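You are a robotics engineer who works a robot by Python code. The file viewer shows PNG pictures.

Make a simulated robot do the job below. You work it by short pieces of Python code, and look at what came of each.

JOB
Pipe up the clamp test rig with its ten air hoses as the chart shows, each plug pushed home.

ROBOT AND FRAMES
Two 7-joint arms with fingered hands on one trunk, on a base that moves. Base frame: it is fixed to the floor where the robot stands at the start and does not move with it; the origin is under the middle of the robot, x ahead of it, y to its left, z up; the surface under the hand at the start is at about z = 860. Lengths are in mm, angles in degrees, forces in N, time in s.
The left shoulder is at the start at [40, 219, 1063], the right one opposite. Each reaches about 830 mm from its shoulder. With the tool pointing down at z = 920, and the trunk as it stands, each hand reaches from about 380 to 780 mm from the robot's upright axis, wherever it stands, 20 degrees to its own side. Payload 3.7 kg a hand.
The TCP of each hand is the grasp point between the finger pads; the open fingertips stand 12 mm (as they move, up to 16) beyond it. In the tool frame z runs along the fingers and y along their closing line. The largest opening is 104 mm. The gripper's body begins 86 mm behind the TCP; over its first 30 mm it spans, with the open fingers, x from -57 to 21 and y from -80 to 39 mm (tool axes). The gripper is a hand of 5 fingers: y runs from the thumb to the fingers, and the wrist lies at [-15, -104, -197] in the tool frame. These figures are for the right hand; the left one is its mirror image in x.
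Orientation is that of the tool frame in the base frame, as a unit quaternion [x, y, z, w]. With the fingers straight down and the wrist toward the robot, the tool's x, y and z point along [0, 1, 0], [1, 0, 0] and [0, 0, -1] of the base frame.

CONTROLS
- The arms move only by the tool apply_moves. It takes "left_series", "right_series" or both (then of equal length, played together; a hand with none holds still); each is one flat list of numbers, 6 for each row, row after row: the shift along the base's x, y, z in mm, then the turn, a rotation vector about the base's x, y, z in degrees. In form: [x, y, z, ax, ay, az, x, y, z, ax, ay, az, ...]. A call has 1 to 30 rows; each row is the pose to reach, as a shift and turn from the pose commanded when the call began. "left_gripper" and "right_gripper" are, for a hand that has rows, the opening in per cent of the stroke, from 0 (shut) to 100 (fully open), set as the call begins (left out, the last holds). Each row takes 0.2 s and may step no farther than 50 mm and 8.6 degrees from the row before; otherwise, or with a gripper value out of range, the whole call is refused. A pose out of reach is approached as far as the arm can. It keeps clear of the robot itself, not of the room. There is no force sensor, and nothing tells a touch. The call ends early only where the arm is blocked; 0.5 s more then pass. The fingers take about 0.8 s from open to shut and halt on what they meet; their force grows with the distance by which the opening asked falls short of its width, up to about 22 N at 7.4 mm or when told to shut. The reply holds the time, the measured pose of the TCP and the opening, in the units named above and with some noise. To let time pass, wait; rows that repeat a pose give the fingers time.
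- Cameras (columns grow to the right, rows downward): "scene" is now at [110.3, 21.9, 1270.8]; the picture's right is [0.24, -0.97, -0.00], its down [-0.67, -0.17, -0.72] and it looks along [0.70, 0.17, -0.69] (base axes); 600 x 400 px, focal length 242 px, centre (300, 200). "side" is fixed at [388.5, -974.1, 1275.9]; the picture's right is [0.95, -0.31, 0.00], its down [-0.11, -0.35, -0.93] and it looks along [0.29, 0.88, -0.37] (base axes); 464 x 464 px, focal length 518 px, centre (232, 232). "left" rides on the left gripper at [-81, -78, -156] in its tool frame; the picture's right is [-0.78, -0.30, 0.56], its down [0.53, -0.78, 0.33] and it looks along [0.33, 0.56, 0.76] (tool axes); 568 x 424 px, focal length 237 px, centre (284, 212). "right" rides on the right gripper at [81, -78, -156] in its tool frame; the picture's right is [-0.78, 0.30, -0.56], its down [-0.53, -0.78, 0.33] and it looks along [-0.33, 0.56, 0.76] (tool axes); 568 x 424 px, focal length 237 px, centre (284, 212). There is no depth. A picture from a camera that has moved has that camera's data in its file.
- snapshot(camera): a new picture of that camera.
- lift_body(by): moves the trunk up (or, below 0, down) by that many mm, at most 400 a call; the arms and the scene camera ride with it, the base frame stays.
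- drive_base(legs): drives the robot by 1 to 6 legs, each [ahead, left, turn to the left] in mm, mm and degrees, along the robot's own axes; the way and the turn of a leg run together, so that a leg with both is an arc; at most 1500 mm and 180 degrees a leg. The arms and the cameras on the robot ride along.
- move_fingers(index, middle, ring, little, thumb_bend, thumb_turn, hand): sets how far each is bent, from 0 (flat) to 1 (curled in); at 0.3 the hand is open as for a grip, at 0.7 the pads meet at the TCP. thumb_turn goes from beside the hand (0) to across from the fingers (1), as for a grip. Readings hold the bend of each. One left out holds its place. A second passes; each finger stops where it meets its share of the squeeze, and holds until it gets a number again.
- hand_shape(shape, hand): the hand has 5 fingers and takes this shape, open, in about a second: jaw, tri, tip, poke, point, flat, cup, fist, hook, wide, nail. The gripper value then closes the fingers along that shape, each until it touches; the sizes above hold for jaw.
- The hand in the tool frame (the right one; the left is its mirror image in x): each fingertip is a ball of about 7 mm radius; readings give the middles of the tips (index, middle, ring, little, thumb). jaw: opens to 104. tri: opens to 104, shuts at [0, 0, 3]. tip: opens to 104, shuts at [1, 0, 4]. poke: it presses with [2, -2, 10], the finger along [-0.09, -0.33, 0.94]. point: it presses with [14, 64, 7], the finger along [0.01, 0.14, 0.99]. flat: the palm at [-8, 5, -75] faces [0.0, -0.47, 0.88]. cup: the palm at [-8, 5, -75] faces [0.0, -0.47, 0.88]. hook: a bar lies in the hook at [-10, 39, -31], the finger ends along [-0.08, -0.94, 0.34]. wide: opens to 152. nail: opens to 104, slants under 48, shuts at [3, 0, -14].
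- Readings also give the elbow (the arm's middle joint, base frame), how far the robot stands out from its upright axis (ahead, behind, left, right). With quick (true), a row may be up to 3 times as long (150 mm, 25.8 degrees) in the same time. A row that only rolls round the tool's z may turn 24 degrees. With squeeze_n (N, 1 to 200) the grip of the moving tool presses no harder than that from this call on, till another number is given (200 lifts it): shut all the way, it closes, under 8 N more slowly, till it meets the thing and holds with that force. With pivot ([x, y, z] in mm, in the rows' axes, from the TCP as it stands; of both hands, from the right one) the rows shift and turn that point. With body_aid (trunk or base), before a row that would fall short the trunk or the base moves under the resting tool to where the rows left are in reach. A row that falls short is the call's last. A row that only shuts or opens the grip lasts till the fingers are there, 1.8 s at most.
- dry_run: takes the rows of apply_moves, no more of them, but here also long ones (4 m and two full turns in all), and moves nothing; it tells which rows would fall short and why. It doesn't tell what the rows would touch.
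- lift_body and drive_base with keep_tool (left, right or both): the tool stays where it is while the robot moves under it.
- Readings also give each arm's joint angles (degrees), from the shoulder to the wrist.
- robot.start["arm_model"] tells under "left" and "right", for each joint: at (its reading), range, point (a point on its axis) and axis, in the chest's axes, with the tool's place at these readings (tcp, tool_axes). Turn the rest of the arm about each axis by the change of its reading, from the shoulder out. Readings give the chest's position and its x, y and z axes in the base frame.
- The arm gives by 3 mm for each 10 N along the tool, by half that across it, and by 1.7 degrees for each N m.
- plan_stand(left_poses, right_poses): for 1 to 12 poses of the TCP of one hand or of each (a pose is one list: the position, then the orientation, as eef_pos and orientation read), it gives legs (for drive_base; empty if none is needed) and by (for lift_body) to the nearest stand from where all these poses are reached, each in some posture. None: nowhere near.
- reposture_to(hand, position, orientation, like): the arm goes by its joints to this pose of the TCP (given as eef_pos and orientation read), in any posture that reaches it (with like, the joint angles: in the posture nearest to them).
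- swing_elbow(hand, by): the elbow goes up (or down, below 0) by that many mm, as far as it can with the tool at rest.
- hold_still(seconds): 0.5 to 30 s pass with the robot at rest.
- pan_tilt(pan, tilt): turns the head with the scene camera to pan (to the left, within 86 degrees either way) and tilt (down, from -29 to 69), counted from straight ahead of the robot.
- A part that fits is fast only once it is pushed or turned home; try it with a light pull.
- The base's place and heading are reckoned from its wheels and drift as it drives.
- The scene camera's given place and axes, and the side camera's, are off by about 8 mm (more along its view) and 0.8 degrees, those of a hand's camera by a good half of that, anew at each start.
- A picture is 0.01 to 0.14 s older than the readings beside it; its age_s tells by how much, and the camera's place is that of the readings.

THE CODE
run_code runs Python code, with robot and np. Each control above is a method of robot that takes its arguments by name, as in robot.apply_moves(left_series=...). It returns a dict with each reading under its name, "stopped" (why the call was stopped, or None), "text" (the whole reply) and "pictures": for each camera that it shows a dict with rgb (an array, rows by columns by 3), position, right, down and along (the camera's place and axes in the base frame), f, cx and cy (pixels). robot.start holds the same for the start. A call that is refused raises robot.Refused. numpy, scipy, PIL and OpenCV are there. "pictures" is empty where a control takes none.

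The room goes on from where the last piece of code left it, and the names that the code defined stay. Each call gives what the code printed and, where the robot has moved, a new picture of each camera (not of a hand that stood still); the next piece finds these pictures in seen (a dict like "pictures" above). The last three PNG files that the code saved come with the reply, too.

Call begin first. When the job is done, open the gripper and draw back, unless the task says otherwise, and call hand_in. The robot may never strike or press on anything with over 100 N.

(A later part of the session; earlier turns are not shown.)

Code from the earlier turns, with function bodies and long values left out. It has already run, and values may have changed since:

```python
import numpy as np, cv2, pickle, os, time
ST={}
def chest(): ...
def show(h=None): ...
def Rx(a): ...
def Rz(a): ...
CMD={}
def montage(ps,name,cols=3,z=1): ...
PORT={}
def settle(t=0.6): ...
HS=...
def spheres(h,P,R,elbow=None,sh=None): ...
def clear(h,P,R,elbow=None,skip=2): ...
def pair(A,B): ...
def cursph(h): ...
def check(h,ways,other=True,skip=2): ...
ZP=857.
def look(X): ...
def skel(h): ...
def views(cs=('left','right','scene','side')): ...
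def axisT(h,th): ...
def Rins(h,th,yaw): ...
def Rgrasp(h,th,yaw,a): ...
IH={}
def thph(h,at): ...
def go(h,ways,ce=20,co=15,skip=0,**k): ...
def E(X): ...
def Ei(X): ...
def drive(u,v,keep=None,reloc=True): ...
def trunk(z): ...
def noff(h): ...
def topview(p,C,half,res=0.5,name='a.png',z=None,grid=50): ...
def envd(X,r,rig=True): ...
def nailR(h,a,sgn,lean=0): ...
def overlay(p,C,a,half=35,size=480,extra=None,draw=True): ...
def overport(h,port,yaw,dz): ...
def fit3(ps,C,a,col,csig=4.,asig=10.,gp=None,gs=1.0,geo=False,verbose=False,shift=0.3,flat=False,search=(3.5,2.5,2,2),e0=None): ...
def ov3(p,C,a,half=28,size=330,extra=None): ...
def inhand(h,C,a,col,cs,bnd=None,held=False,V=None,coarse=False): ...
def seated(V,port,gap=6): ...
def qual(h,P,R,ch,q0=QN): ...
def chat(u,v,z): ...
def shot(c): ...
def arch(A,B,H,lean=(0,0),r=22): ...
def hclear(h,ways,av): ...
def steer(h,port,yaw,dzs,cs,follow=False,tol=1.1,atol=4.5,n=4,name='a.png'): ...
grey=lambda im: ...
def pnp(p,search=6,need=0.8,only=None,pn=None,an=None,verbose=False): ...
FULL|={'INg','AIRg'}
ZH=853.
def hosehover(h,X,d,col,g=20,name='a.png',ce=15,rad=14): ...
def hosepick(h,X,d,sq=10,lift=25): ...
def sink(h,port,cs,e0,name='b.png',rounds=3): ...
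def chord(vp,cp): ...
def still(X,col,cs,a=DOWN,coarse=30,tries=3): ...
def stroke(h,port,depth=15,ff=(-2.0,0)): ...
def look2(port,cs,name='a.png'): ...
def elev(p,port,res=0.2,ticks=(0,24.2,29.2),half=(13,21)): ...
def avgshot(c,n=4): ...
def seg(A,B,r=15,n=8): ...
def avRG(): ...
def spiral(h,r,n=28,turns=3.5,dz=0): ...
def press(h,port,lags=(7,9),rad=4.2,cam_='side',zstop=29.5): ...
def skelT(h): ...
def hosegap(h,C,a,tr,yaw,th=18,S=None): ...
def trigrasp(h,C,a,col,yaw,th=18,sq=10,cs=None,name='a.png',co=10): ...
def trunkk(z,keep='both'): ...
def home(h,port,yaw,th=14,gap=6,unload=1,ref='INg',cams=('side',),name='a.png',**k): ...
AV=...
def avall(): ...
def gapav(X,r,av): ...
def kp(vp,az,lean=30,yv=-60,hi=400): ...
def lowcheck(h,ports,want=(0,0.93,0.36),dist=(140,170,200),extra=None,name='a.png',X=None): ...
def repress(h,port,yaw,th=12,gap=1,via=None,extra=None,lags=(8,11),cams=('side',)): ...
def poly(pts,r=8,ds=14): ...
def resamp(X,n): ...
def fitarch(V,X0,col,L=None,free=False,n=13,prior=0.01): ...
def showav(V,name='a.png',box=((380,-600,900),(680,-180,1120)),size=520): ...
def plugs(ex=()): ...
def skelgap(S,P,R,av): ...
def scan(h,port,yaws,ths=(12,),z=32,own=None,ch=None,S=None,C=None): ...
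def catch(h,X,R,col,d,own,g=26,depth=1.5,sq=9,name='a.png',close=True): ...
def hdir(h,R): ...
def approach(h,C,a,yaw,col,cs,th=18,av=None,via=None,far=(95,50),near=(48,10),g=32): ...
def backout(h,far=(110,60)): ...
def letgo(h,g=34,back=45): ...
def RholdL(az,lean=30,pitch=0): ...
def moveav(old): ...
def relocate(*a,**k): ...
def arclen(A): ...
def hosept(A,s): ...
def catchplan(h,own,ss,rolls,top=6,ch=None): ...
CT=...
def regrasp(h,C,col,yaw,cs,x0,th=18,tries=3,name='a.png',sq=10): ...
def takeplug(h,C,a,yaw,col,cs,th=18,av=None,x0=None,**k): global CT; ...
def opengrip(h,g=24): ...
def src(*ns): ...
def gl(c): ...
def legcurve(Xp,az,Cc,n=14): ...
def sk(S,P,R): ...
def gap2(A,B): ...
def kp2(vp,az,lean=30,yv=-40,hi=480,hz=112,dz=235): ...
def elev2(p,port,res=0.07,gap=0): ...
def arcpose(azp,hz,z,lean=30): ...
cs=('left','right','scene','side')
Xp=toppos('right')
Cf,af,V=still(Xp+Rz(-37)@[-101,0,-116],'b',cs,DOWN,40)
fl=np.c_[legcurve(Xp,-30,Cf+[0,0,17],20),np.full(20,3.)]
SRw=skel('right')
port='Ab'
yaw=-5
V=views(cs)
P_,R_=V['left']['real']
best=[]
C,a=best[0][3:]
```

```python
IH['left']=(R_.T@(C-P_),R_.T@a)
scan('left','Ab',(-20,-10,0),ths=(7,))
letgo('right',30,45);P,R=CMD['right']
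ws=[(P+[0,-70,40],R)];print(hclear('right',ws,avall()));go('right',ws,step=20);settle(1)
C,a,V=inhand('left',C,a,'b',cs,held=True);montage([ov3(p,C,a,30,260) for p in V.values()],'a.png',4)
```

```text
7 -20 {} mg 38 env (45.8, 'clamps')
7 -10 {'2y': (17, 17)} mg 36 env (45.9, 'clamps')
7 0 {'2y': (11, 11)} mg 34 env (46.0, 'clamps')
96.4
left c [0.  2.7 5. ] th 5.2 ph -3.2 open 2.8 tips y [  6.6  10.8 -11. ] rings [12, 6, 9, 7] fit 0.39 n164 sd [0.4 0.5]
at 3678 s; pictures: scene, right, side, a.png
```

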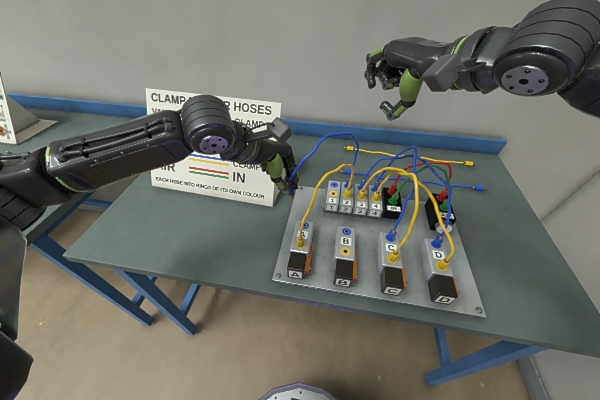

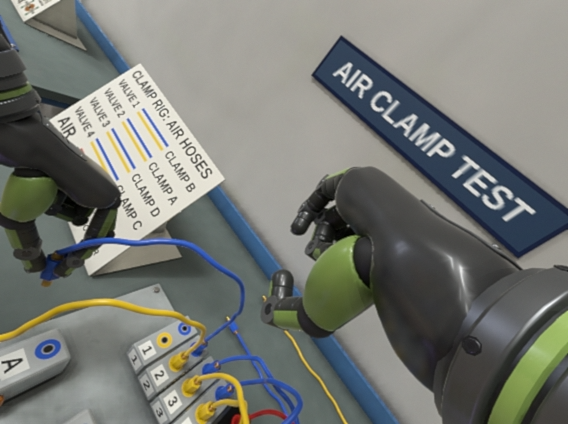

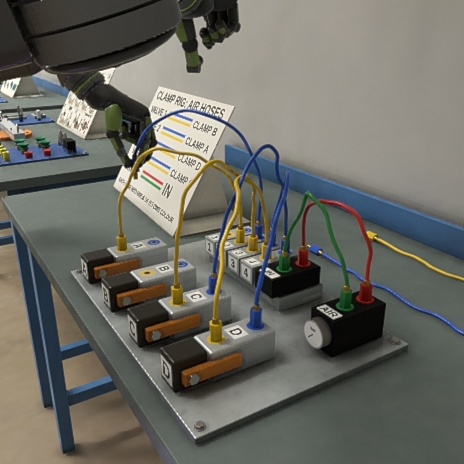

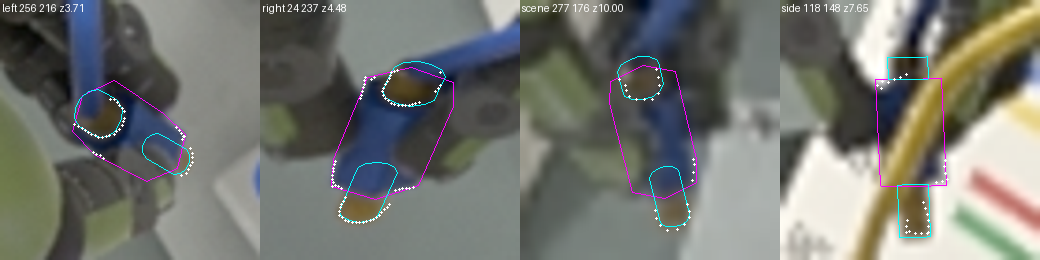

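```python
yaw=-10;P,R=overport('left',port,yaw,15)
ws=[(P+[-5,22,55],R),(P,R)];S_=skelT('left');print([round(skelgap(S_,w_[0],w_[1],avall())) for w_ in ws])
go('left',ws,ce=5,skip=2,step=12,astep=4);settle(0.8)
e,V=steer('left',port,yaw,[9,3],cs);print(ST['left_fingertips'])
```

```text
[37, 14]
tip-port [-0.7  0.1 13.5] tilt 1.3 c [-0.5  0.9  6.3] th 7 ph -4 fit 0.42 n88 lag [ 0.4 -0.2 -0.5] [13, 4, 9, 7]
tip-port [-0.3 -1.7  8.4] tilt 3.0 c [-1.   0.6  5.3] th 3 ph -4 fit 0.32 n101 lag [ 1.2  0.3 -1.3] [13, 4, 9, 7]
tip-port [ 0.6 -0.2  4.7] tilt 2.5 c [-0.9  1.7  7.2] th 3 ph -4 fit 0.40 n92 lag [1.2 0.5 1.1] [12, 4, 9, 5]
=> e [0.3 0.1 5. ] tilt 1.9
[[-8.5, 6.6, 5.6], [8.9, 10.8, 3.2], [25.4, -5.2, -66.0], [36.9, -5.3, -70.2], [0.1, -11.0, 2.7]]
at 3684 s; pictures: scene, left, side, a.png
```

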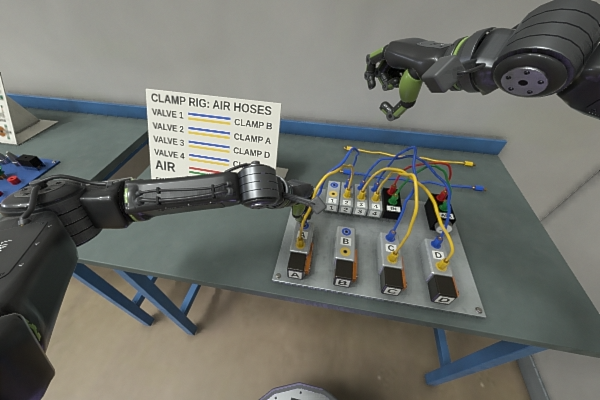

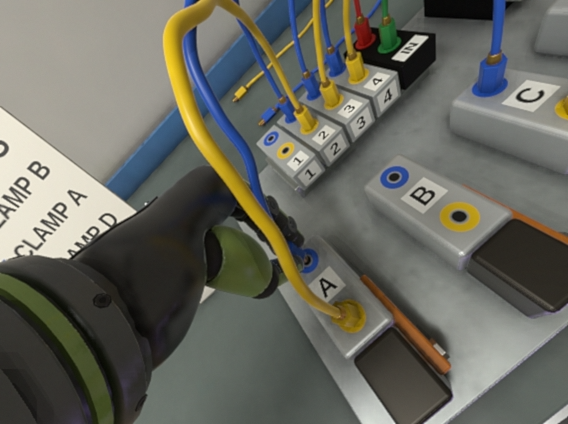

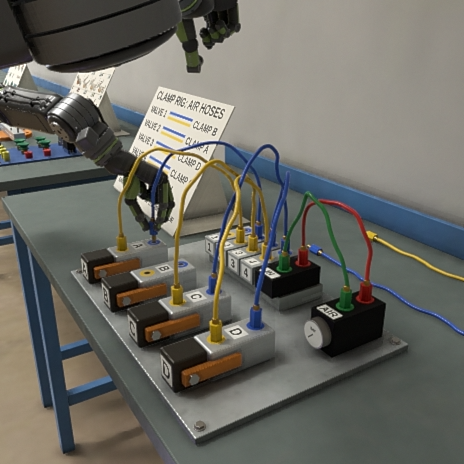

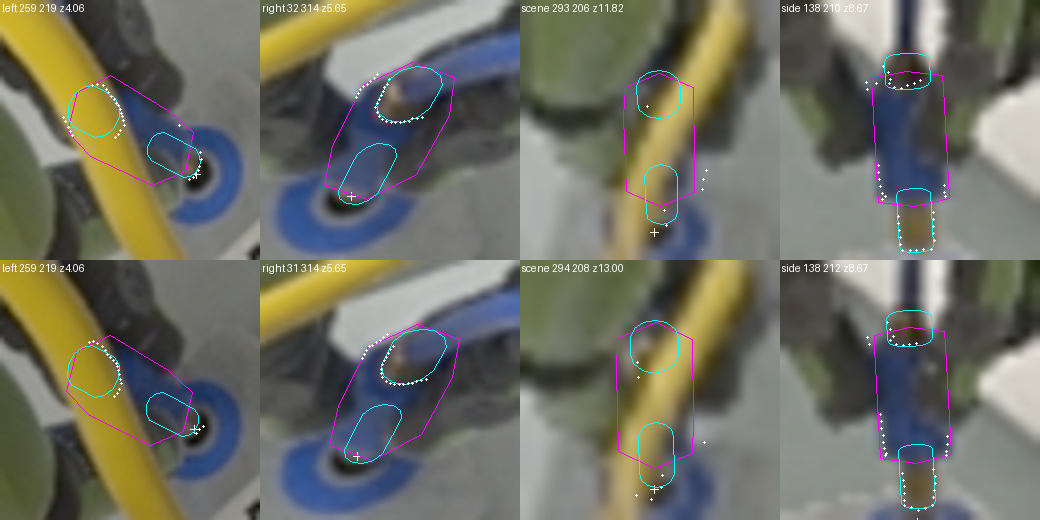

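```python
e=sink('left',port,cs,e);print(ST['left_fingertips'])
```

```text
[ 0.3 -1.  -3.3] lag 0.7 | [-0.1 -1.  -5.9] lag 1.6
tip-port [ 0.1 -0.8 -5.8] tilt 4.2 c [0.2 2.1 6.5] th 2 ph -5 fit 0.50 n92 lag [ 1.3 -1.   2.6] [11, 4, 10, 6]
[[-8.8, 6.2, 4.5], [8.9, 10.8, 3.2], [25.4, -5.2, -66.0], [36.9, -5.3, -70.2], [-0.2, -9.5, 2.5]]
at 3694 s; pictures: scene, left, side, b.png
```

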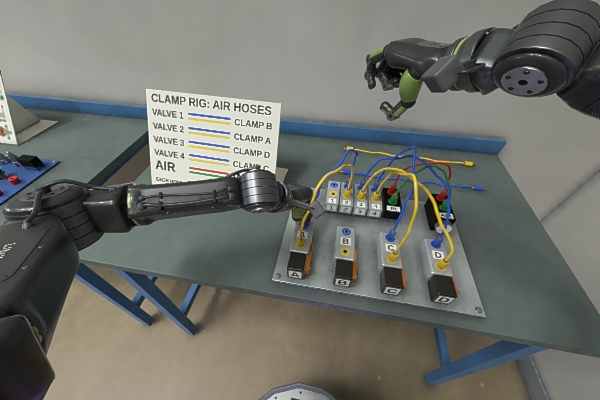

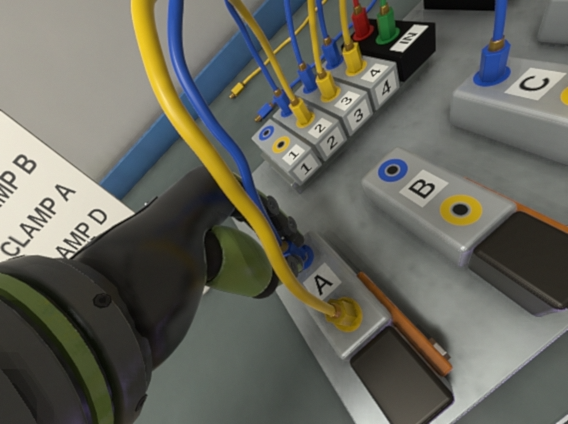

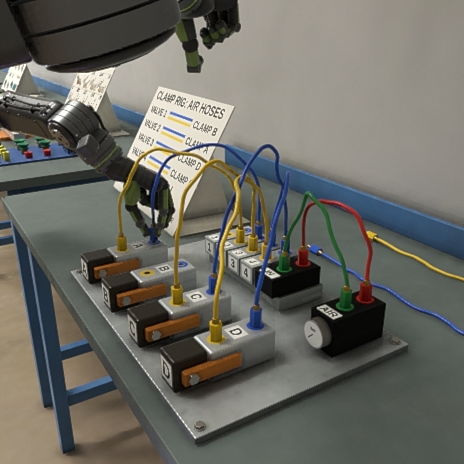

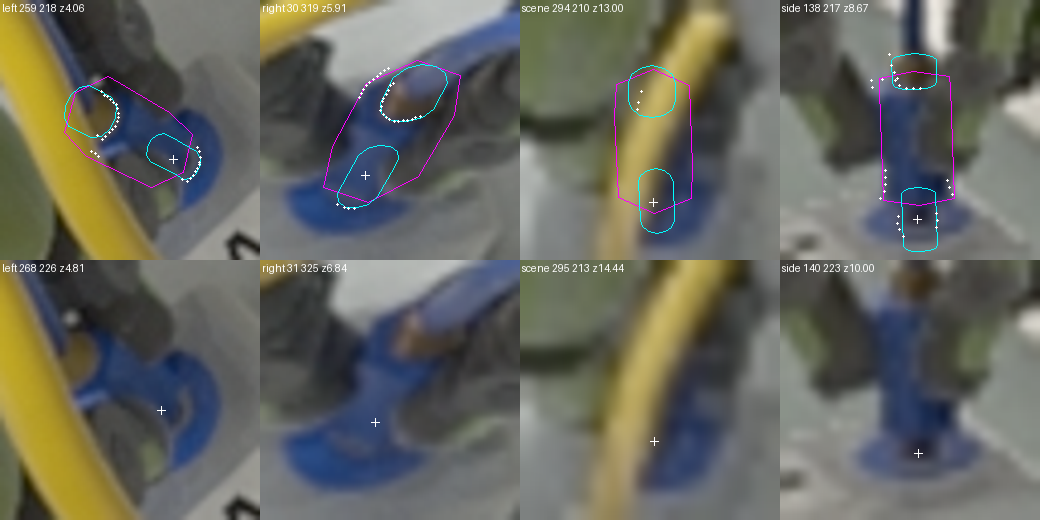

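```python
home('left',port,yaw,th=13,gap=min(12+e[2],6),cams=('side',),ref='Ay',lags=(7,9,11),zstop=29)
```

```text
c[-0.8 -0.5] z35.6 | p lag8 z34.8 r10.6 c[ 2.3 -1.6] | w lag7 z32.6 r10.5 c[ 0.7 -1.2] | p lag8 z31.5 r10.2 c[1.5 0.1] | w lag7 z29.1 r10.1 c[-0.1  0.5] | p lag12 z31.4 r10.7 c[ 2.3 -1.3] | w lag13 z30.9 r10.4 c[1.6 0.4]
at 3731 s; pictures: scene, left, side, a.png
```

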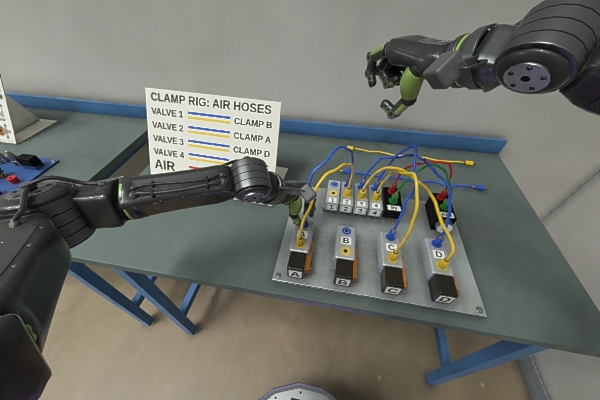

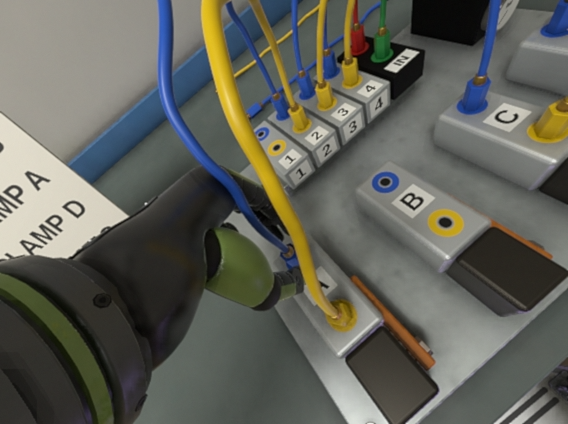

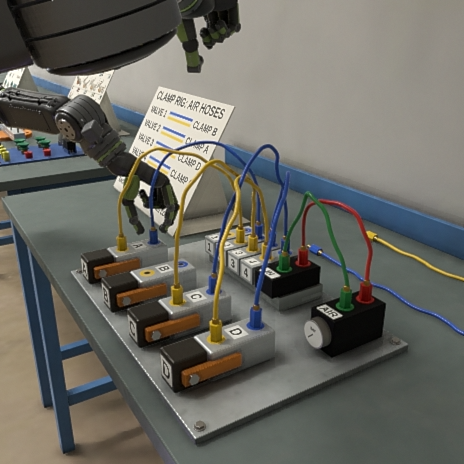

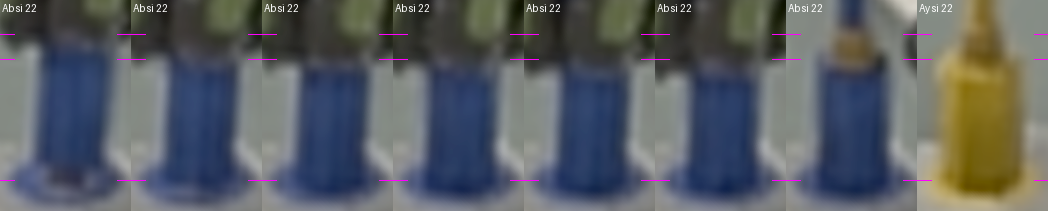

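```python
backout('left',(80,50));FULL.add('Ab')
AV['2b']=arch(PORT['2b']+[0,0,29],PORT['Ab']+[0,0,29],160,r=6)
p=lowcheck('left',['Ab','Ay'],want=(-0.2,0.95,0.24),dist=(140,170,200))
montage([elev2(p,k_) for k_ in('Ab','Ay')],'a.png',3);print(p['nring'])
for k_ in('Ab','Ay'): seated({'left':p},k_,0.5)
```

```text
view left (60, -15, -45, (0.75, -0.4), 140) off 4 P [ 594.9 -127.   924.5] {'env': np.float64(28.0), 'oth': np.float64(206.0), 'mg': np.float64(32.0), 'el': array([ 197.,   70., 1042.])}
hose clearance 50.9
0
Ab gap -0.1 lean [ 0.7 -1.4] fit 0.11 n95 sd 0.38
Traceback (most recent call last):
  File "code354", line 5, in <module>
    for k_ in('Ab','Ay'): seated({'left':p},k_,0.5)
                          ~~~~~~^^^^^^^^^^^^^^^^^^^
RuntimeError: no view
at 3737 s; pictures: scene, left, side, a.png
```

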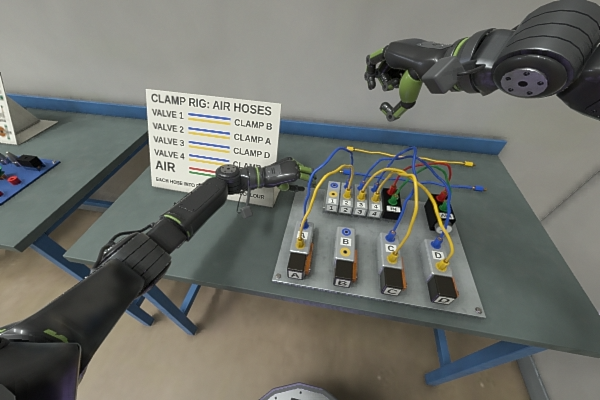

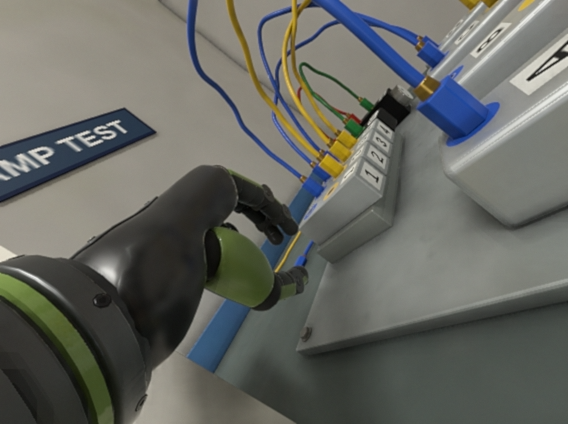

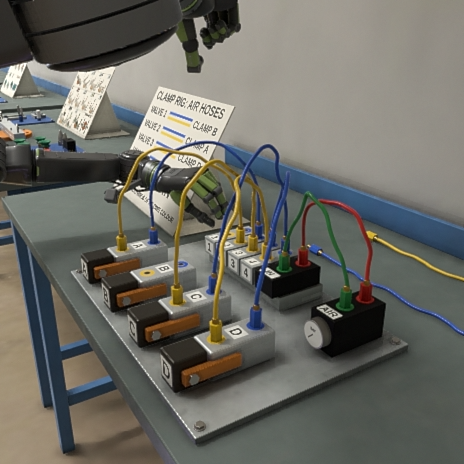

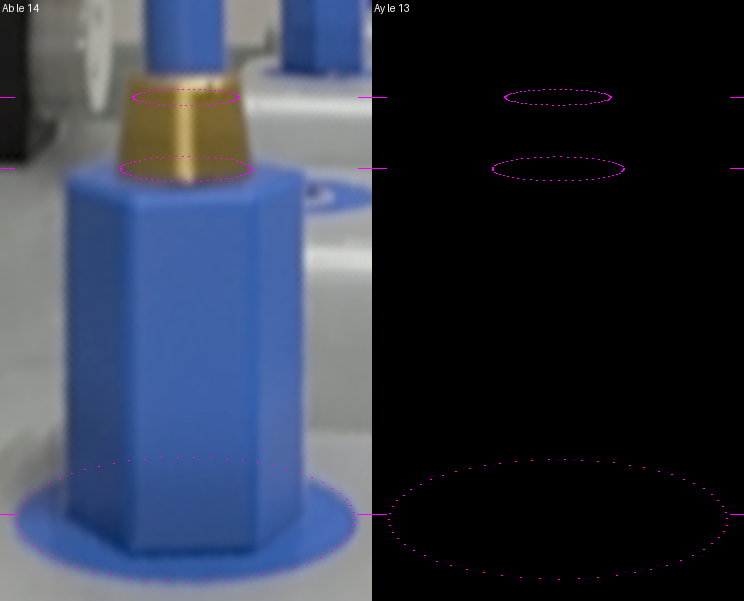

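```python
P,R=CMD['left'];ws=[(P+[-30,25,90],R),([470,-30,1200],Rins('left',18,0))];print(hclear('left',ws,avall()));go('left',ws);settle(0.8)
V=views(('left','right','scene','side'))
init=arch(PORT['2b']+[0,0,29],PORT['Ab']+[0,0,29],150,lean=(0,15))
AV['2b']=fitarch(V,init,'b',L=400,caps=(20,10,4))
AV['2y']=fitarch(V,AV['2y'],'y',L=400,caps=(8,4))
showav(V,box=((380,-420,900),(680,-100,1120)));print(np.round(AV['2b'][::3,:3]))
```

```text
67.2
b len 404 apex [ 549.8 -204.1 1089.6] cost 480
y len 396 apex [ 466.6 -204.  1084.8] cost 332
[[ 631. -246.  946.]
 [ 630. -245.  985.]
 [ 623. -243. 1026.]
 [ 605. -232. 1058.]
 [ 579. -216. 1082.]
 [ 544. -202. 1089.]
 [ 509. -186. 1079.]
 [ 482. -168. 1053.]
 [ 464. -165. 1014.]
 [ 460. -160.  972.]]
at 3741 s; pictures: scene, left, side, a.png
```

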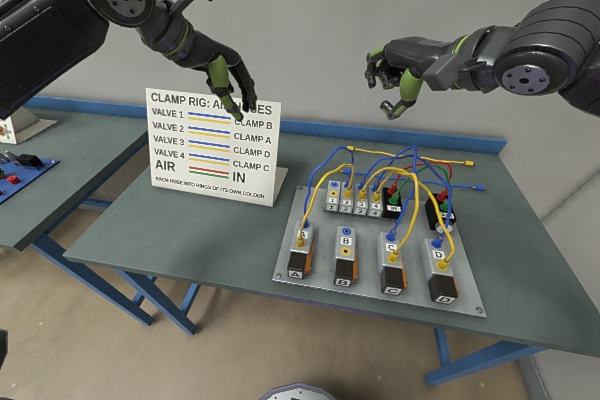

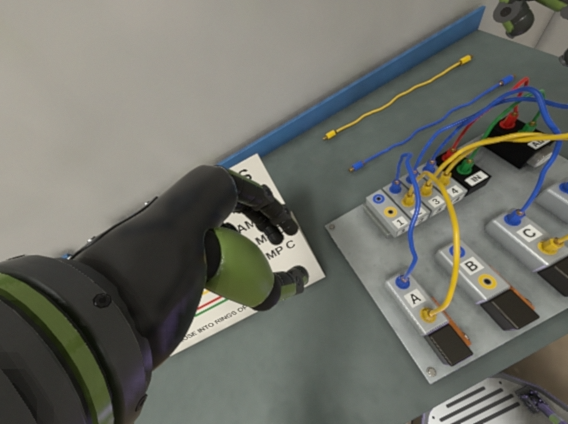

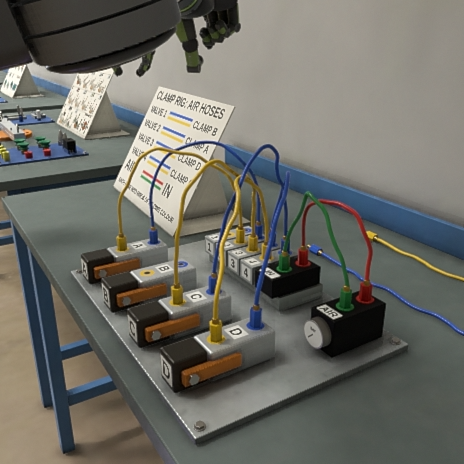

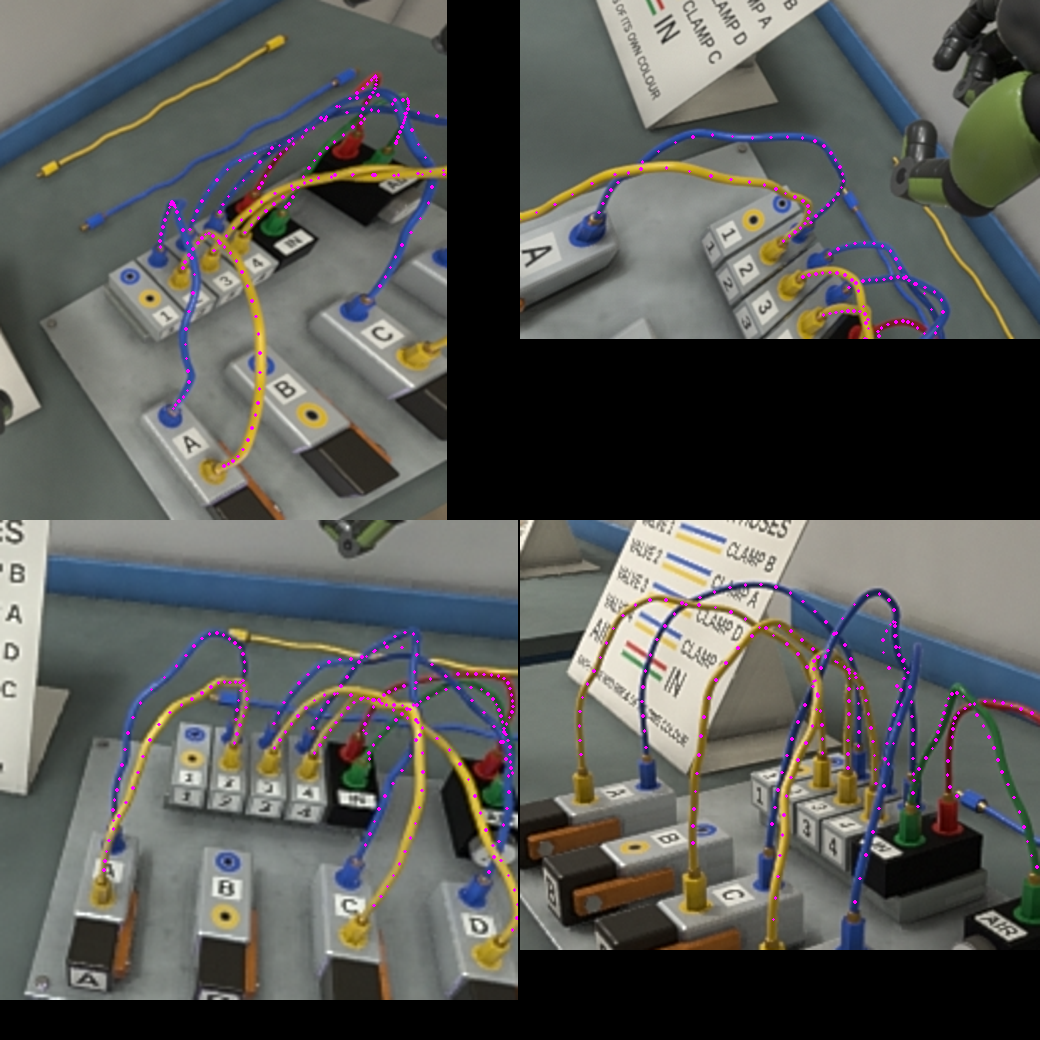

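```python
print(HS[16:].tolist())
for port_ in('1y','1b'):
    print(port_);scan('left',port_,range(-100,-29,10),ths=(12,20),ch=chat(120,-380,1230))
```

```text
[[-15.0, -104.0, -197.0, 62.0], [86.0, -86.0, -167.0, 26.0], [45.0, -95.0, -180.0, 20.0]]
1y
12 -100 {'2y': (-4, -4), '2b': (-19, -19), 'plugs': (5, 2)} mg 27 env (42.1, 'chart')
12 -90 {'2y': (-5, -5), '2b': (-14, -14), 'plugs': (7, 5)} mg 34 env (39.3, 'chart')
12 -80 {'2y': (-3, -3), '2b': (-7, -8), 'plugs': (9, 9)} mg 41 env (43.2, 'chart')
12 -70 {'2y': (0, 0), '2b': (-2, -2), 'plugs': (8, 8)} mg 48 env (45.7, 'valves')
12 -60 {'2y': (3, 3), '2b': (-2, -2), 'plugs': (9, 9)} mg 50 env (45.7, 'valves')
12 -50 {'2y': (7, 7), '2b': (1, 1), 'plugs': (10, 10)} mg 44 env (45.7, 'valves')
12 -40 {'2y': (12, 12), '2b': (5, 5), 'plugs': (12, 12)} mg 39 env (45.7, 'valves')
12 -30 {'2y': (15, 15), '2b': (8, 8), 'plugs': (15, 15)} mg 34 env (45.7, 'valves')
20 -100 {'2y': (-5, -5), '2b': (-19, -19), 'plugs': (4, -2)} mg 20 env (38.7, 'chart')
20 -90 {'2y': (-4, -4), '2b': (-11, -11), 'plugs': (6, 1)} mg 27 env (26.5, 'chart')
20 -80 {'2y': (-1, -1), '2b': (-6, -6), 'plugs': (9, 7)} mg 34 env (22.4, 'chart')
20 -70 {'2y': (1, 1), '2b': (-3, -3), 'plugs': (9, 9)} mg 42 env (27.2, 'chart')
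20 -60 {'2y': (5, 5), '2b': (2, 2), 'plugs': (10, 10)} mg 49 env (39.1, 'chart')
20 -50 {'2y': (9, 9), '2b': (6, 6), 'plugs': (11, 11)} mg 51 env (45.2, 'valves')
20 -40 {'2y': (13, 13), '2b': (8, 8), 'plugs': (13, 13)} mg 45 env (45.2, 'valves')
20 -30 {'2y': (16, 16), '2b': (11, 11), 'plugs': (15, 15)} mg 39 env (45.2, 'valves')
1b
12 -100 {'2y': (18, 18), '2b': (-7, -7), 'plugs': (5, 5)} mg 24 env (29.8, 'chart')
12 -90 {'2b': (-8, -8), 'plugs': (7, 7)} mg 31 env (21.4, 'chart')
12 -80 {'2b': (-7, -7), 'plugs': (9, 9)} mg 38 env (20.3, 'chart')
12 -70 {'2b': (-3, -3), 'plugs': (8, 8)} mg 45 env (26.6, 'chart')
12 -60 {'2b': (1, 1), 'plugs': (9, 9)} mg 51 env (38.4, 'chart')
12 -50 {'2b': (6, 6), 'plugs': (10, 10)} mg 54 env (45.7, 'valves')
12 -40 {'2b': (10, 10), 'plugs': (12, 12)} mg 49 env (45.7, 'valves')
12 -30 {'2b': (14, 14), 'plugs': (15, 15)} mg 44 env (45.7, 'valves')
20 -100 {'2y': (19, 19), '2b': (-9, -9), 'plugs': (4, 4)} mg 16 env (34.6, 'chart')
20 -90 {'2b': (-8, -8), 'plugs': (6, 6)} mg 23 env (17.5, 'chart')
20 -80 {'2b': (-4, -4), 'plugs': (9, 9)} mg 31 env (5.9, 'chart')
20 -70 {'2b': (-1, -1), 'plugs': (9, 9)} mg 38 env (3.7, 'chart')
20 -60 {'2b': (3, 3), 'plugs': (10, 10)} mg 46 env (11.4, 'chart')
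20 -50 {'2b': (7, 7), 'plugs': (11, 11)} mg 53 env (25.8, 'chart')
20 -40 {'2b': (11, 11), 'plugs': (13, 13)} mg 55 env (43.9, 'chart')
20 -30 {'2b': (15, 15), 'plugs': (15, 15)} mg 48 env (45.4, 'valves')
at 3741 s; pictures: none, as the robot has not moved
```

```python
SLt=skelT('left');SRt=SLt*[-1,1,1,1]
for port_ in('By','Bb'):
    print(port_,'left');scan('left',port_,range(-40,51,15),ths=(5,12,20),ch=chat(-60,-380,1200))
    print(port_,'right');scan('right',port_,range(-45,51,15),ths=(5,12),ch=chat(-60,-250,1200),S=SRt)
```

```text
By left
5 -40 {'2y': (14, -15)} mg 35 env (45.8, 'clamps')
5 -25 {'2y': (23, -6)} mg 31 env (45.8, 'clamps')
5 -10 {'2y': (26, -5)} mg 28 env (45.8, 'clamps')
5 5 {'2y': (24, -6)} mg 27 env (45.8, 'clamps')
5 20 {'2y': (24, 2)} mg 17 env (45.8, 'clamps')
5 35 {'2y': (30, 13)} mg 6 env (45.8, 'clamps')
5 50 {} mg 6 env (45.8, 'clamps')
12 -40 {'2y': (-2, -32), '2b': (45, 16)} mg 39 env (45.7, 'clamps')
12 -25 {'2y': (11, -16), '2b': (45, 16)} mg 33 env (45.7, 'clamps')
12 -10 {'2y': (14, -17), '2b': (41, 12)} mg 28 env (45.7, 'clamps')
12 5 {'2y': (17, -10)} mg 26 env (45.7, 'clamps')
12 20 {'2y': (17, -3)} mg 23 env (45.7, 'clamps')
12 35 {'2y': (26, 9)} mg 11 env (45.7, 'clamps')
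12 50 {} mg 3 env (45.7, 'clamps')
20 -40 {'2y': (-20, -34), '2b': (30, 1)} mg 44 env (45.2, 'clamps')
20 -25 {'2y': (-5, -20), '2b': (33, 3)} mg 36 env (45.2, 'clamps')
20 -10 {'2y': (0, -30), '2b': (31, 2)} mg 29 env (45.2, 'clamps')
20 5 {'2y': (7, -16), '2b': (38, 19)} mg 25 env (45.2, 'clamps')
20 20 {'2y': (10, -8)} mg 23 env (45.2, 'clamps')
20 35 {'2y': (21, 5)} mg 17 env (45.2, 'clamps')
20 50 {} mg 3 env (45.2, 'clamps')
By right
5 -45 {} mg 4 env (45.8, 'clamps')
5 -30 {} mg 3 env (45.8, 'clamps')
5 -15 {} mg 14 env (45.8, 'clamps')
5 0 {'4y': (44, 14)} mg 26 env (45.8, 'clamps')
5 15 {'4y': (50, 19)} mg 27 env (45.8, 'clamps')
5 30 {'4y': (46, 18)} mg 29 env (45.8, 'clamps')
5 45 {'4y': (33, 6)} mg 33 env (45.8, 'clamps')
12 -45 {} mg 4 env (45.7, 'clamps')
12 -30 {} mg 7 env (45.7, 'clamps')
12 -15 {'4y': (37, 16)} mg 20 env (45.7, 'clamps')
12 0 {'4y': (35, 4)} mg 25 env (45.7, 'clamps')
12 15 {'4y': (37, 6)} mg 27 env (45.7, 'clamps')
12 30 {'4y': (31, 2)} mg 31 env (45.7, 'clamps')
12 45 {'4y': (14, -10)} mg 37 env (45.7, 'clamps')
Bb left
5 -40 {'2y': (-27, -30), '2b': (20, -9)} mg 50 env (45.8, 'clamps')
5 -25 {'2y': (-10, -27), '2b': (32, 3)} mg 45 env (45.8, 'clamps')
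5 -10 {'2y': (7, -25), '2b': (37, 6)} mg 42 env (46.0, 'clamps')
5 5 {'2y': (15, -8), '2b': (36, 6)} mg 36 env (46.2, 'clamps')
5 20 {'2y': (20, -4), '2b': (33, 6)} mg 25 env (46.1, 'clamps')
5 35 {'4y': (6, 6), '2y': (25, 3), '2b': (37, 18)} mg 14 env (45.9, 'clamps')
5 50 {'4y': (-8, -8), '2y': (31, 5)} mg 5 env (45.8, 'clamps')
12 -40 {'2y': (-35, -35), '2b': (4, -25)} mg 55 env (45.7, 'clamps')
12 -25 {'2y': (-26, -26), '2b': (17, -12)} mg 47 env (45.8, 'clamps')
12 -10 {'2y': (-8, -30), '2b': (24, -7)} mg 42 env (46.0, 'clamps')
12 5 {'2y': (6, -22), '2b': (28, 0)} mg 39 env (46.1, 'clamps')
12 20 {'2y': (16, -14), '2b': (24, -3)} mg 31 env (46.0, 'clamps')
12 35 {'2y': (21, -7), '2b': (30, 12)} mg 19 env (45.8, 'clamps')
12 50 {'4y': (8, 8), '2y': (25, 1)} mg 8 env (45.7, 'clamps')
20 -40 {'2y': (-18, -18), '2b': (-14, -25)} mg 57 env (45.3, 'clamps')
20 -25 {'2y': (-30, -30), '2b': (-1, -27)} mg 51 env (45.5, 'clamps')
20 -10 {'2y': (-21, -26), '2b': (11, -19)} mg 43 env (45.6, 'clamps')
20 5 {'2y': (-9, -32), '2b': (14, -14)} mg 38 env (45.6, 'clamps')
20 20 {'2y': (5, -22), '2b': (15, -9)} mg 36 env (45.4, 'clamps')
20 35 {'2y': (10, -16), '2b': (24, 6)} mg 25 env (45.2, 'clamps')
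20 50 {'2y': (20, -1)} mg 12 env (45.2, 'clamps')
Bb right
5 -45 {'2y': (18, 16)} mg 3 env (45.8, 'clamps')
5 -30 {'2y': (20, 19)} mg 11 env (45.8, 'clamps')
5 -15 {} mg 21 env (46.0, 'clamps')
5 0 {'4b': (45, 18)} mg 33 env (46.2, 'clamps')
5 15 {'4y': (37, 11)} mg 41 env (46.1, 'clamps')
5 30 {'4y': (18, -10)} mg 43 env (45.9, 'clamps')
5 45 {'4y': (1, -25), '3y': (46, 16)} mg 48 env (45.8, 'clamps')
12 -45 {'2y': (18, 18)} mg 5 env (45.7, 'clamps')
12 -30 {'4y': (47, 17)} mg 15 env (45.7, 'clamps')
12 -15 {'4y': (47, 16)} mg 27 env (45.9, 'clamps')
12 0 {'4y': (40, 9), '4b': (34, 7)} mg 38 env (46.1, 'clamps')
12 15 {'4y': (18, -8), '4b': (38, 10)} mg 41 env (46.1, 'clamps')
12 30 {'4y': (-1, -30), '4b': (40, 12), '3y': (42, 14)} mg 45 env (45.9, 'clamps')
12 45 {'4y': (-16, -38), '4b': (32, 4), '3y': (28, 1)} mg 52 env (45.7, 'clamps')
at 3741 s; pictures: none, as the robot has not moved
```

```python
def shapearch(A,B,lean=0,ref='2b'):
    """typical arch shape carried over to two other collars"""
    K=AV[ref][:,:3];dd=K[-1]-K[0];L=np.linalg.norm(dd[:2]);e1=np.r_[dd[:2]/L,0];s_=(K-K[0])@e1/L;z=K[:,2]-K[0,2]-s_*dd[2]
    s_=(s_+1-s_[::-1])/2;z=(z+z[::-1])/2;D=B-A;nrm=np.cross([0,0,1],-D);nrm/=np.linalg.norm(nrm)
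    return np.c_[A+s_[:,None]*D+z[:,None]*[0,0,1.03]+lean*((z/z.max())**2)[:,None]*nrm,np.full(len(K),3.)]
for ln in(0,25):
    AV['1y']=shapearch(PORT['1y']+[0,0,29],PORT['By']+[0,0,29],ln);FULL|={'1y','By'}
    print('lean',ln,AV['1y'][15])
    print('Bb right');scan('right','Bb',range(0,46,10),ths=(5,12),ch=chat(-60,-250,1200),S=SRt)
    print('Bb left');scan('left','Bb',range(-20,21,10),ths=(5,12),ch=chat(-60,-380,1200))
    if ln==0: print('1b');scan('left','1b',range(-70,-29,10),ths=(12,),ch=chat(120,-380,1230))
del AV['1y'];FULL-={'1y','By'}
```

```text
lean 0 [ 495.4 -245.9 1089.1    3. ]
Bb right
5 0 {'4b': (45, 18), '1y': (-6, -6)} mg 33 env (46.2, 'clamps')
5 10 {'4y': (43, 15), '4b': (47, 18), '1y': (-1, -1)} mg 40 env (46.1, 'clamps')
5 20 {'4y': (30, 3), '1y': (3, 3)} mg 41 env (46.0, 'clamps')
5 30 {'4y': (18, -10), '1y': (6, 6)} mg 43 env (45.9, 'clamps')
5 40 {'4y': (6, -22), '3y': (50, 19), '1y': (8, 8)} mg 46 env (45.8, 'clamps')
12 0 {'4y': (40, 9), '4b': (34, 7), '1y': (0, 0)} mg 38 env (46.1, 'clamps')
12 10 {'4y': (25, 0), '4b': (35, 6), '1y': (6, 6)} mg 40 env (46.1, 'clamps')
12 20 {'4y': (12, -16), '4b': (40, 13), '1y': (13, 13)} mg 42 env (46.1, 'clamps')
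12 30 {'4y': (-1, -30), '4b': (40, 12), '3y': (42, 14), '1y': (19, 19)} mg 45 env (45.9, 'clamps')
12 40 {'4y': (-12, -39), '4b': (36, 7), '3y': (35, 7)} mg 50 env (45.8, 'clamps')
Bb left
5 -20 {'2y': (-4, -28), '2b': (35, 4), '1y': (-5, -5)} mg 44 env (45.9, 'clamps')
5 -10 {'2y': (7, -25), '2b': (37, 6), '1y': (-8, -8)} mg 42 env (46.0, 'clamps')
5 0 {'2y': (13, -14), '2b': (38, 9), '1y': (-11, -11)} mg 40 env (46.1, 'clamps')
5 10 {'2y': (16, -5), '2b': (34, 3), '1y': (-14, -14)} mg 32 env (46.2, 'clamps')
5 20 {'2y': (20, -4), '2b': (33, 6), '1y': (-17, -17)} mg 25 env (46.1, 'clamps')
12 -20 {'2y': (-21, -25), '2b': (21, -6), '1y': (5, 5)} mg 45 env (45.9, 'clamps')
12 -10 {'2y': (-8, -30), '2b': (24, -7), '1y': (3, 3)} mg 42 env (46.0, 'clamps')
12 0 {'2y': (1, -29), '2b': (26, -4), '1y': (0, 0)} mg 40 env (46.1, 'clamps')
12 10 {'2y': (11, -15), '2b': (26, -4), '1y': (-3, -3)} mg 39 env (46.1, 'clamps')
12 20 {'2y': (16, -14), '2b': (24, -3), '1y': (-8, -8)} mg 31 env (46.0, 'clamps')
1b
12 -70 {'2b': (-3, -3), 'plugs': (8, 8)} mg 45 env (26.6, 'chart')
12 -60 {'2b': (1, 1), 'plugs': (9, 9)} mg 51 env (38.4, 'chart')
12 -50 {'2b': (6, 6), 'plugs': (10, 10)} mg 54 env (45.7, 'valves')
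12 -40 {'2b': (10, 10), '1y': (18, 18), 'plugs': (12, 12)} mg 49 env (45.7, 'valves')
12 -30 {'2b': (14, 14), '1y': (13, 13), 'plugs': (13, 13)} mg 44 env (45.7, 'valves')
lean 25 [ 486.5 -222.5 1089.1    3. ]
Bb right
5 0 {'4b': (45, 18), '1y': (1, 1)} mg 33 env (46.2, 'clamps')
5 10 {'4y': (43, 15), '4b': (47, 18), '1y': (6, 6)} mg 40 env (46.1, 'clamps')
5 20 {'4y': (30, 3), '1y': (11, 11)} mg 41 env (46.0, 'clamps')
5 30 {'4y': (18, -10), '1y': (17, 17)} mg 43 env (45.9, 'clamps')
5 40 {'4y': (6, -22), '3y': (50, 19)} mg 46 env (45.8, 'clamps')
12 0 {'4y': (40, 9), '4b': (34, 7), '1y': (5, 5)} mg 38 env (46.1, 'clamps')
12 10 {'4y': (25, 0), '4b': (35, 6), '1y': (12, 12)} mg 40 env (46.1, 'clamps')
12 20 {'4y': (12, -16), '4b': (40, 13), '1y': (17, 17)} mg 42 env (46.1, 'clamps')
12 30 {'4y': (-1, -30), '4b': (40, 12), '3y': (42, 14)} mg 45 env (45.9, 'clamps')
12 40 {'4y': (-12, -39), '4b': (36, 7), '3y': (35, 7)} mg 50 env (45.8, 'clamps')
Bb left
5 -20 {'2y': (-4, -28), '2b': (35, 4), '1y': (-22, -22)} mg 44 env (45.9, 'clamps')
5 -10 {'2y': (7, -25), '2b': (37, 6), '1y': (-24, -24)} mg 42 env (46.0, 'clamps')
5 0 {'2y': (13, -14), '2b': (38, 9), '1y': (-25, -25)} mg 40 env (46.1, 'clamps')
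5 10 {'2y': (16, -5), '2b': (34, 3), '1y': (-24, -24)} mg 32 env (46.2, 'clamps')
5 20 {'2y': (20, -4), '2b': (33, 6), '1y': (-20, -20)} mg 25 env (46.1, 'clamps')
12 -20 {'2y': (-21, -25), '2b': (21, -6), '1y': (-9, -9)} mg 45 env (45.9, 'clamps')
12 -10 {'2y': (-8, -30), '2b': (24, -7), '1y': (-12, -12)} mg 42 env (46.0, 'clamps')
12 0 {'2y': (1, -29), '2b': (26, -4), '1y': (-14, -14)} mg 40 env (46.1, 'clamps')
12 10 {'2y': (11, -15), '2b': (26, -4), '1y': (-18, -18)} mg 39 env (46.1, 'clamps')
12 20 {'2y': (16, -14), '2b': (24, -3), '1y': (-18, -18)} mg 31 env (46.0, 'clamps')
at 3741 s; pictures: none, as the robot has not moved
```

```python
go('left',[(E([430,-60,1310]),Rins('left',18,-30))])
go('right',[(E([490,-430,1280]),Rz(6)@nailR('right',[0,1,0],1))],grip=14)
drive(215,-390);trunk(1195)
look([850,-450,860]);settle(0.5);p=pnp(shot('right'),4);print(p['nring']);im1=topview(p,[880,-450],(330,140),res=0.6,z=855,name='a.png')
print(Ei([922,-381,850]),E([985,-480,850]));show('left');show('right')
```

```text
rig at [-6.2, 76.7, 0.0, 6.24] marks 11 rms 0.05 base [ 215.3 -390.6    0. ]
0
[ 907.  -489.1  850. ] [ 998.6 -363.5  850. ]
left T [ 665.3  -67.5 1276.5] z [-0.15, -0.27, -0.95] y [0.87, -0.5, 0.0] open 25.7 q [108.6, 54.8, -65.3, 82.0, 113.1, -92.7, 9.2] elb [ 403.3  128.8 1269.5]
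right T [ 763.9 -426.6 1247.7] z [0.01, -0.0, -1.0] y [0.99, 0.11, 0.01] open 14.5 q [124.7, 32.5, -92.1, 89.5, 87.9, -86.2, 56.5] elb [ 526.7 -702.8 1356.4]
at 3754 s; pictures: scene, right, left, side, a.png
```

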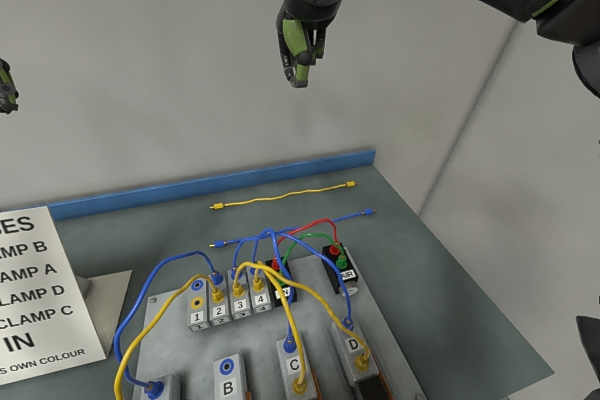

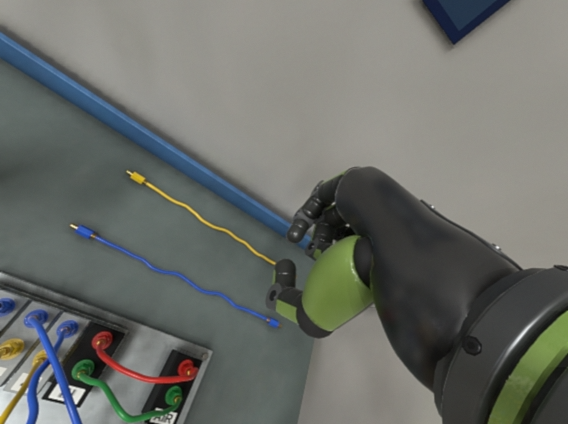

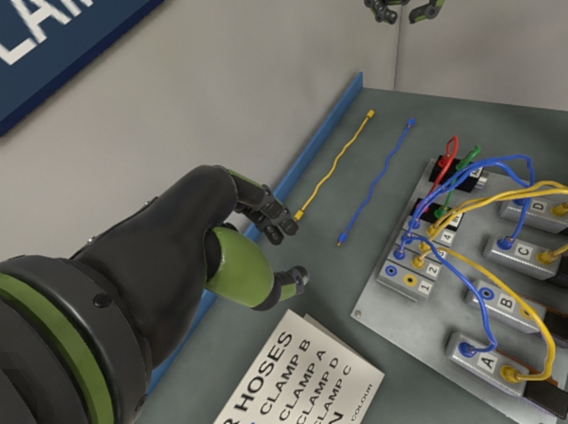

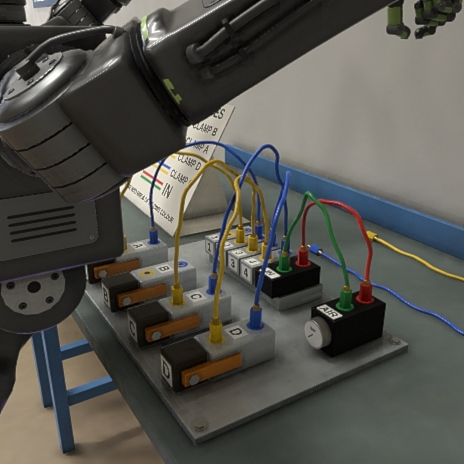

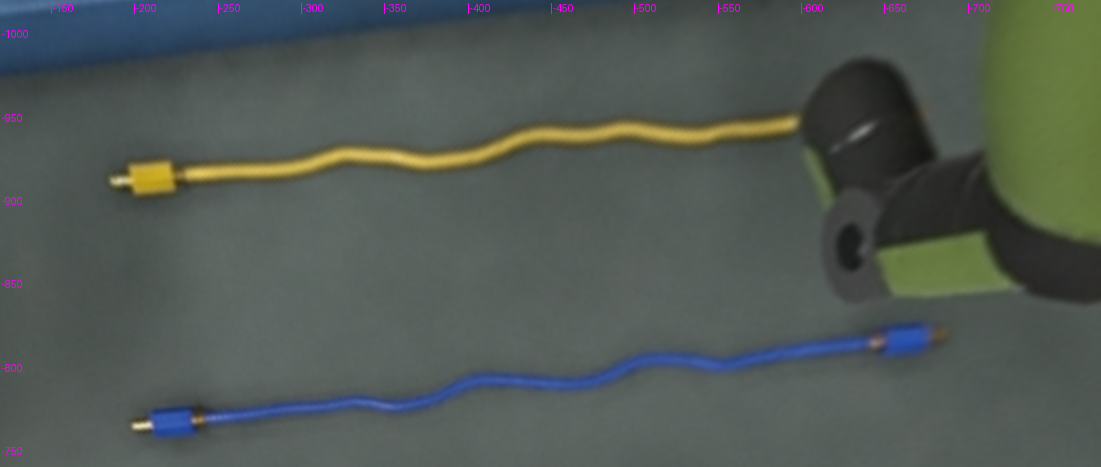

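```python
d0=np.array([-0.09,0.996,0]);X=np.array([925,-378,ZH]);R=nailR('right',d0,1);Pp=np.array([X[0],X[1],ZP])-R@noff('right')
m,q,el=qual('right',Pp,R,chest());print(round(m),q,el,envd(*spheres('right',Pp,R,el))['rim'].min())
ws=[(Pp+[-15,0,230],R),(Pp+[-5,0,90],R)];print(hclear('right',ws,avall()));check('right',ws)
go('right',ws,grip=14)
X,d=hosehover('right',X,d0,'y',g=14,ce=5);show('right')
```

```text
16 [ 70.4   8.2 -79.4  41.4  46.2 -51.1  44.3] [ 586.7 -568.8 1095.1] 25.829876807762957
84.7
right ikerr 0.0 env (56.7, 'rim', 2) other (211.9, (17, 3)) q [  89.5   13.  -104.9   53.7   68.9  -51.7   53.6] elb [ 603.  -594.4 1189.9]
hose [ 924.9 -378.   853. ] [-0.02, 1.0, 0.0] peak 121 n 57
right T [ 926.9 -399.4  895.9] z [-0.0, 0.0, -1.0] y [1.0, 0.09, -0.0] open 14.6 q [86.0, 14.8, -104.6, 52.3, 67.4, -48.1, 52.0] elb [ 599.  -602.6 1169.5]
at 3759 s; pictures: scene, right, side, a.png
```

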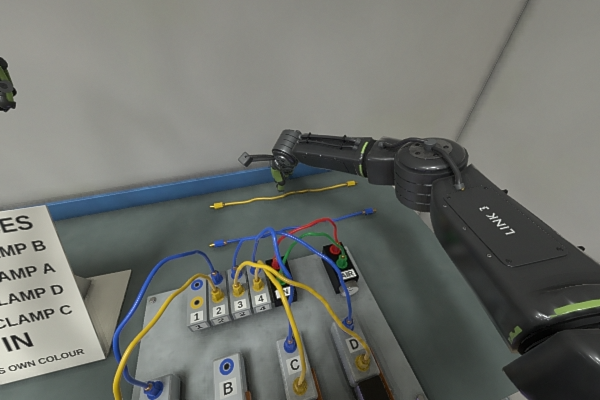

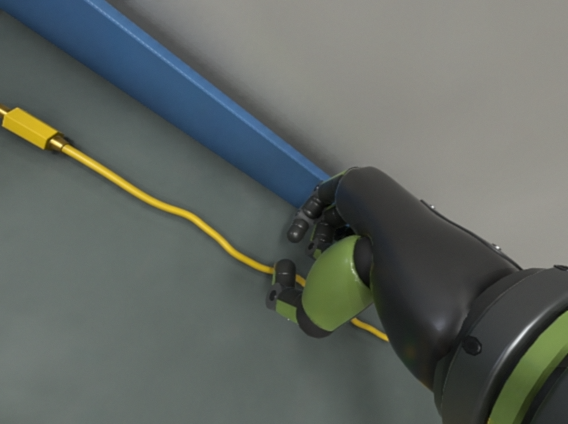

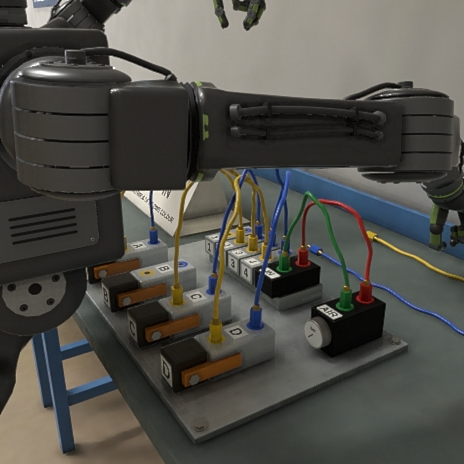

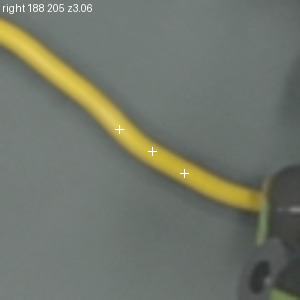

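```python
R=nailR('right',(d+d0)/2,1);Pp=np.array([X[0],X[1],ZP])-R@noff('right');c_=hclear('right',[(Pp,R)],avall());print(c_);assert c_>5
hosepick('right',X,(d+d0)/2,sq=9,lift=30)
```

```text
16.8
down -4 [0.1 0.2 0.7]
open 0.0 [  4.6   3.2 -14.1] [  3.1 -11.7 -15.1] gap 14.9
at 3768 s; pictures: scene, right, side
```

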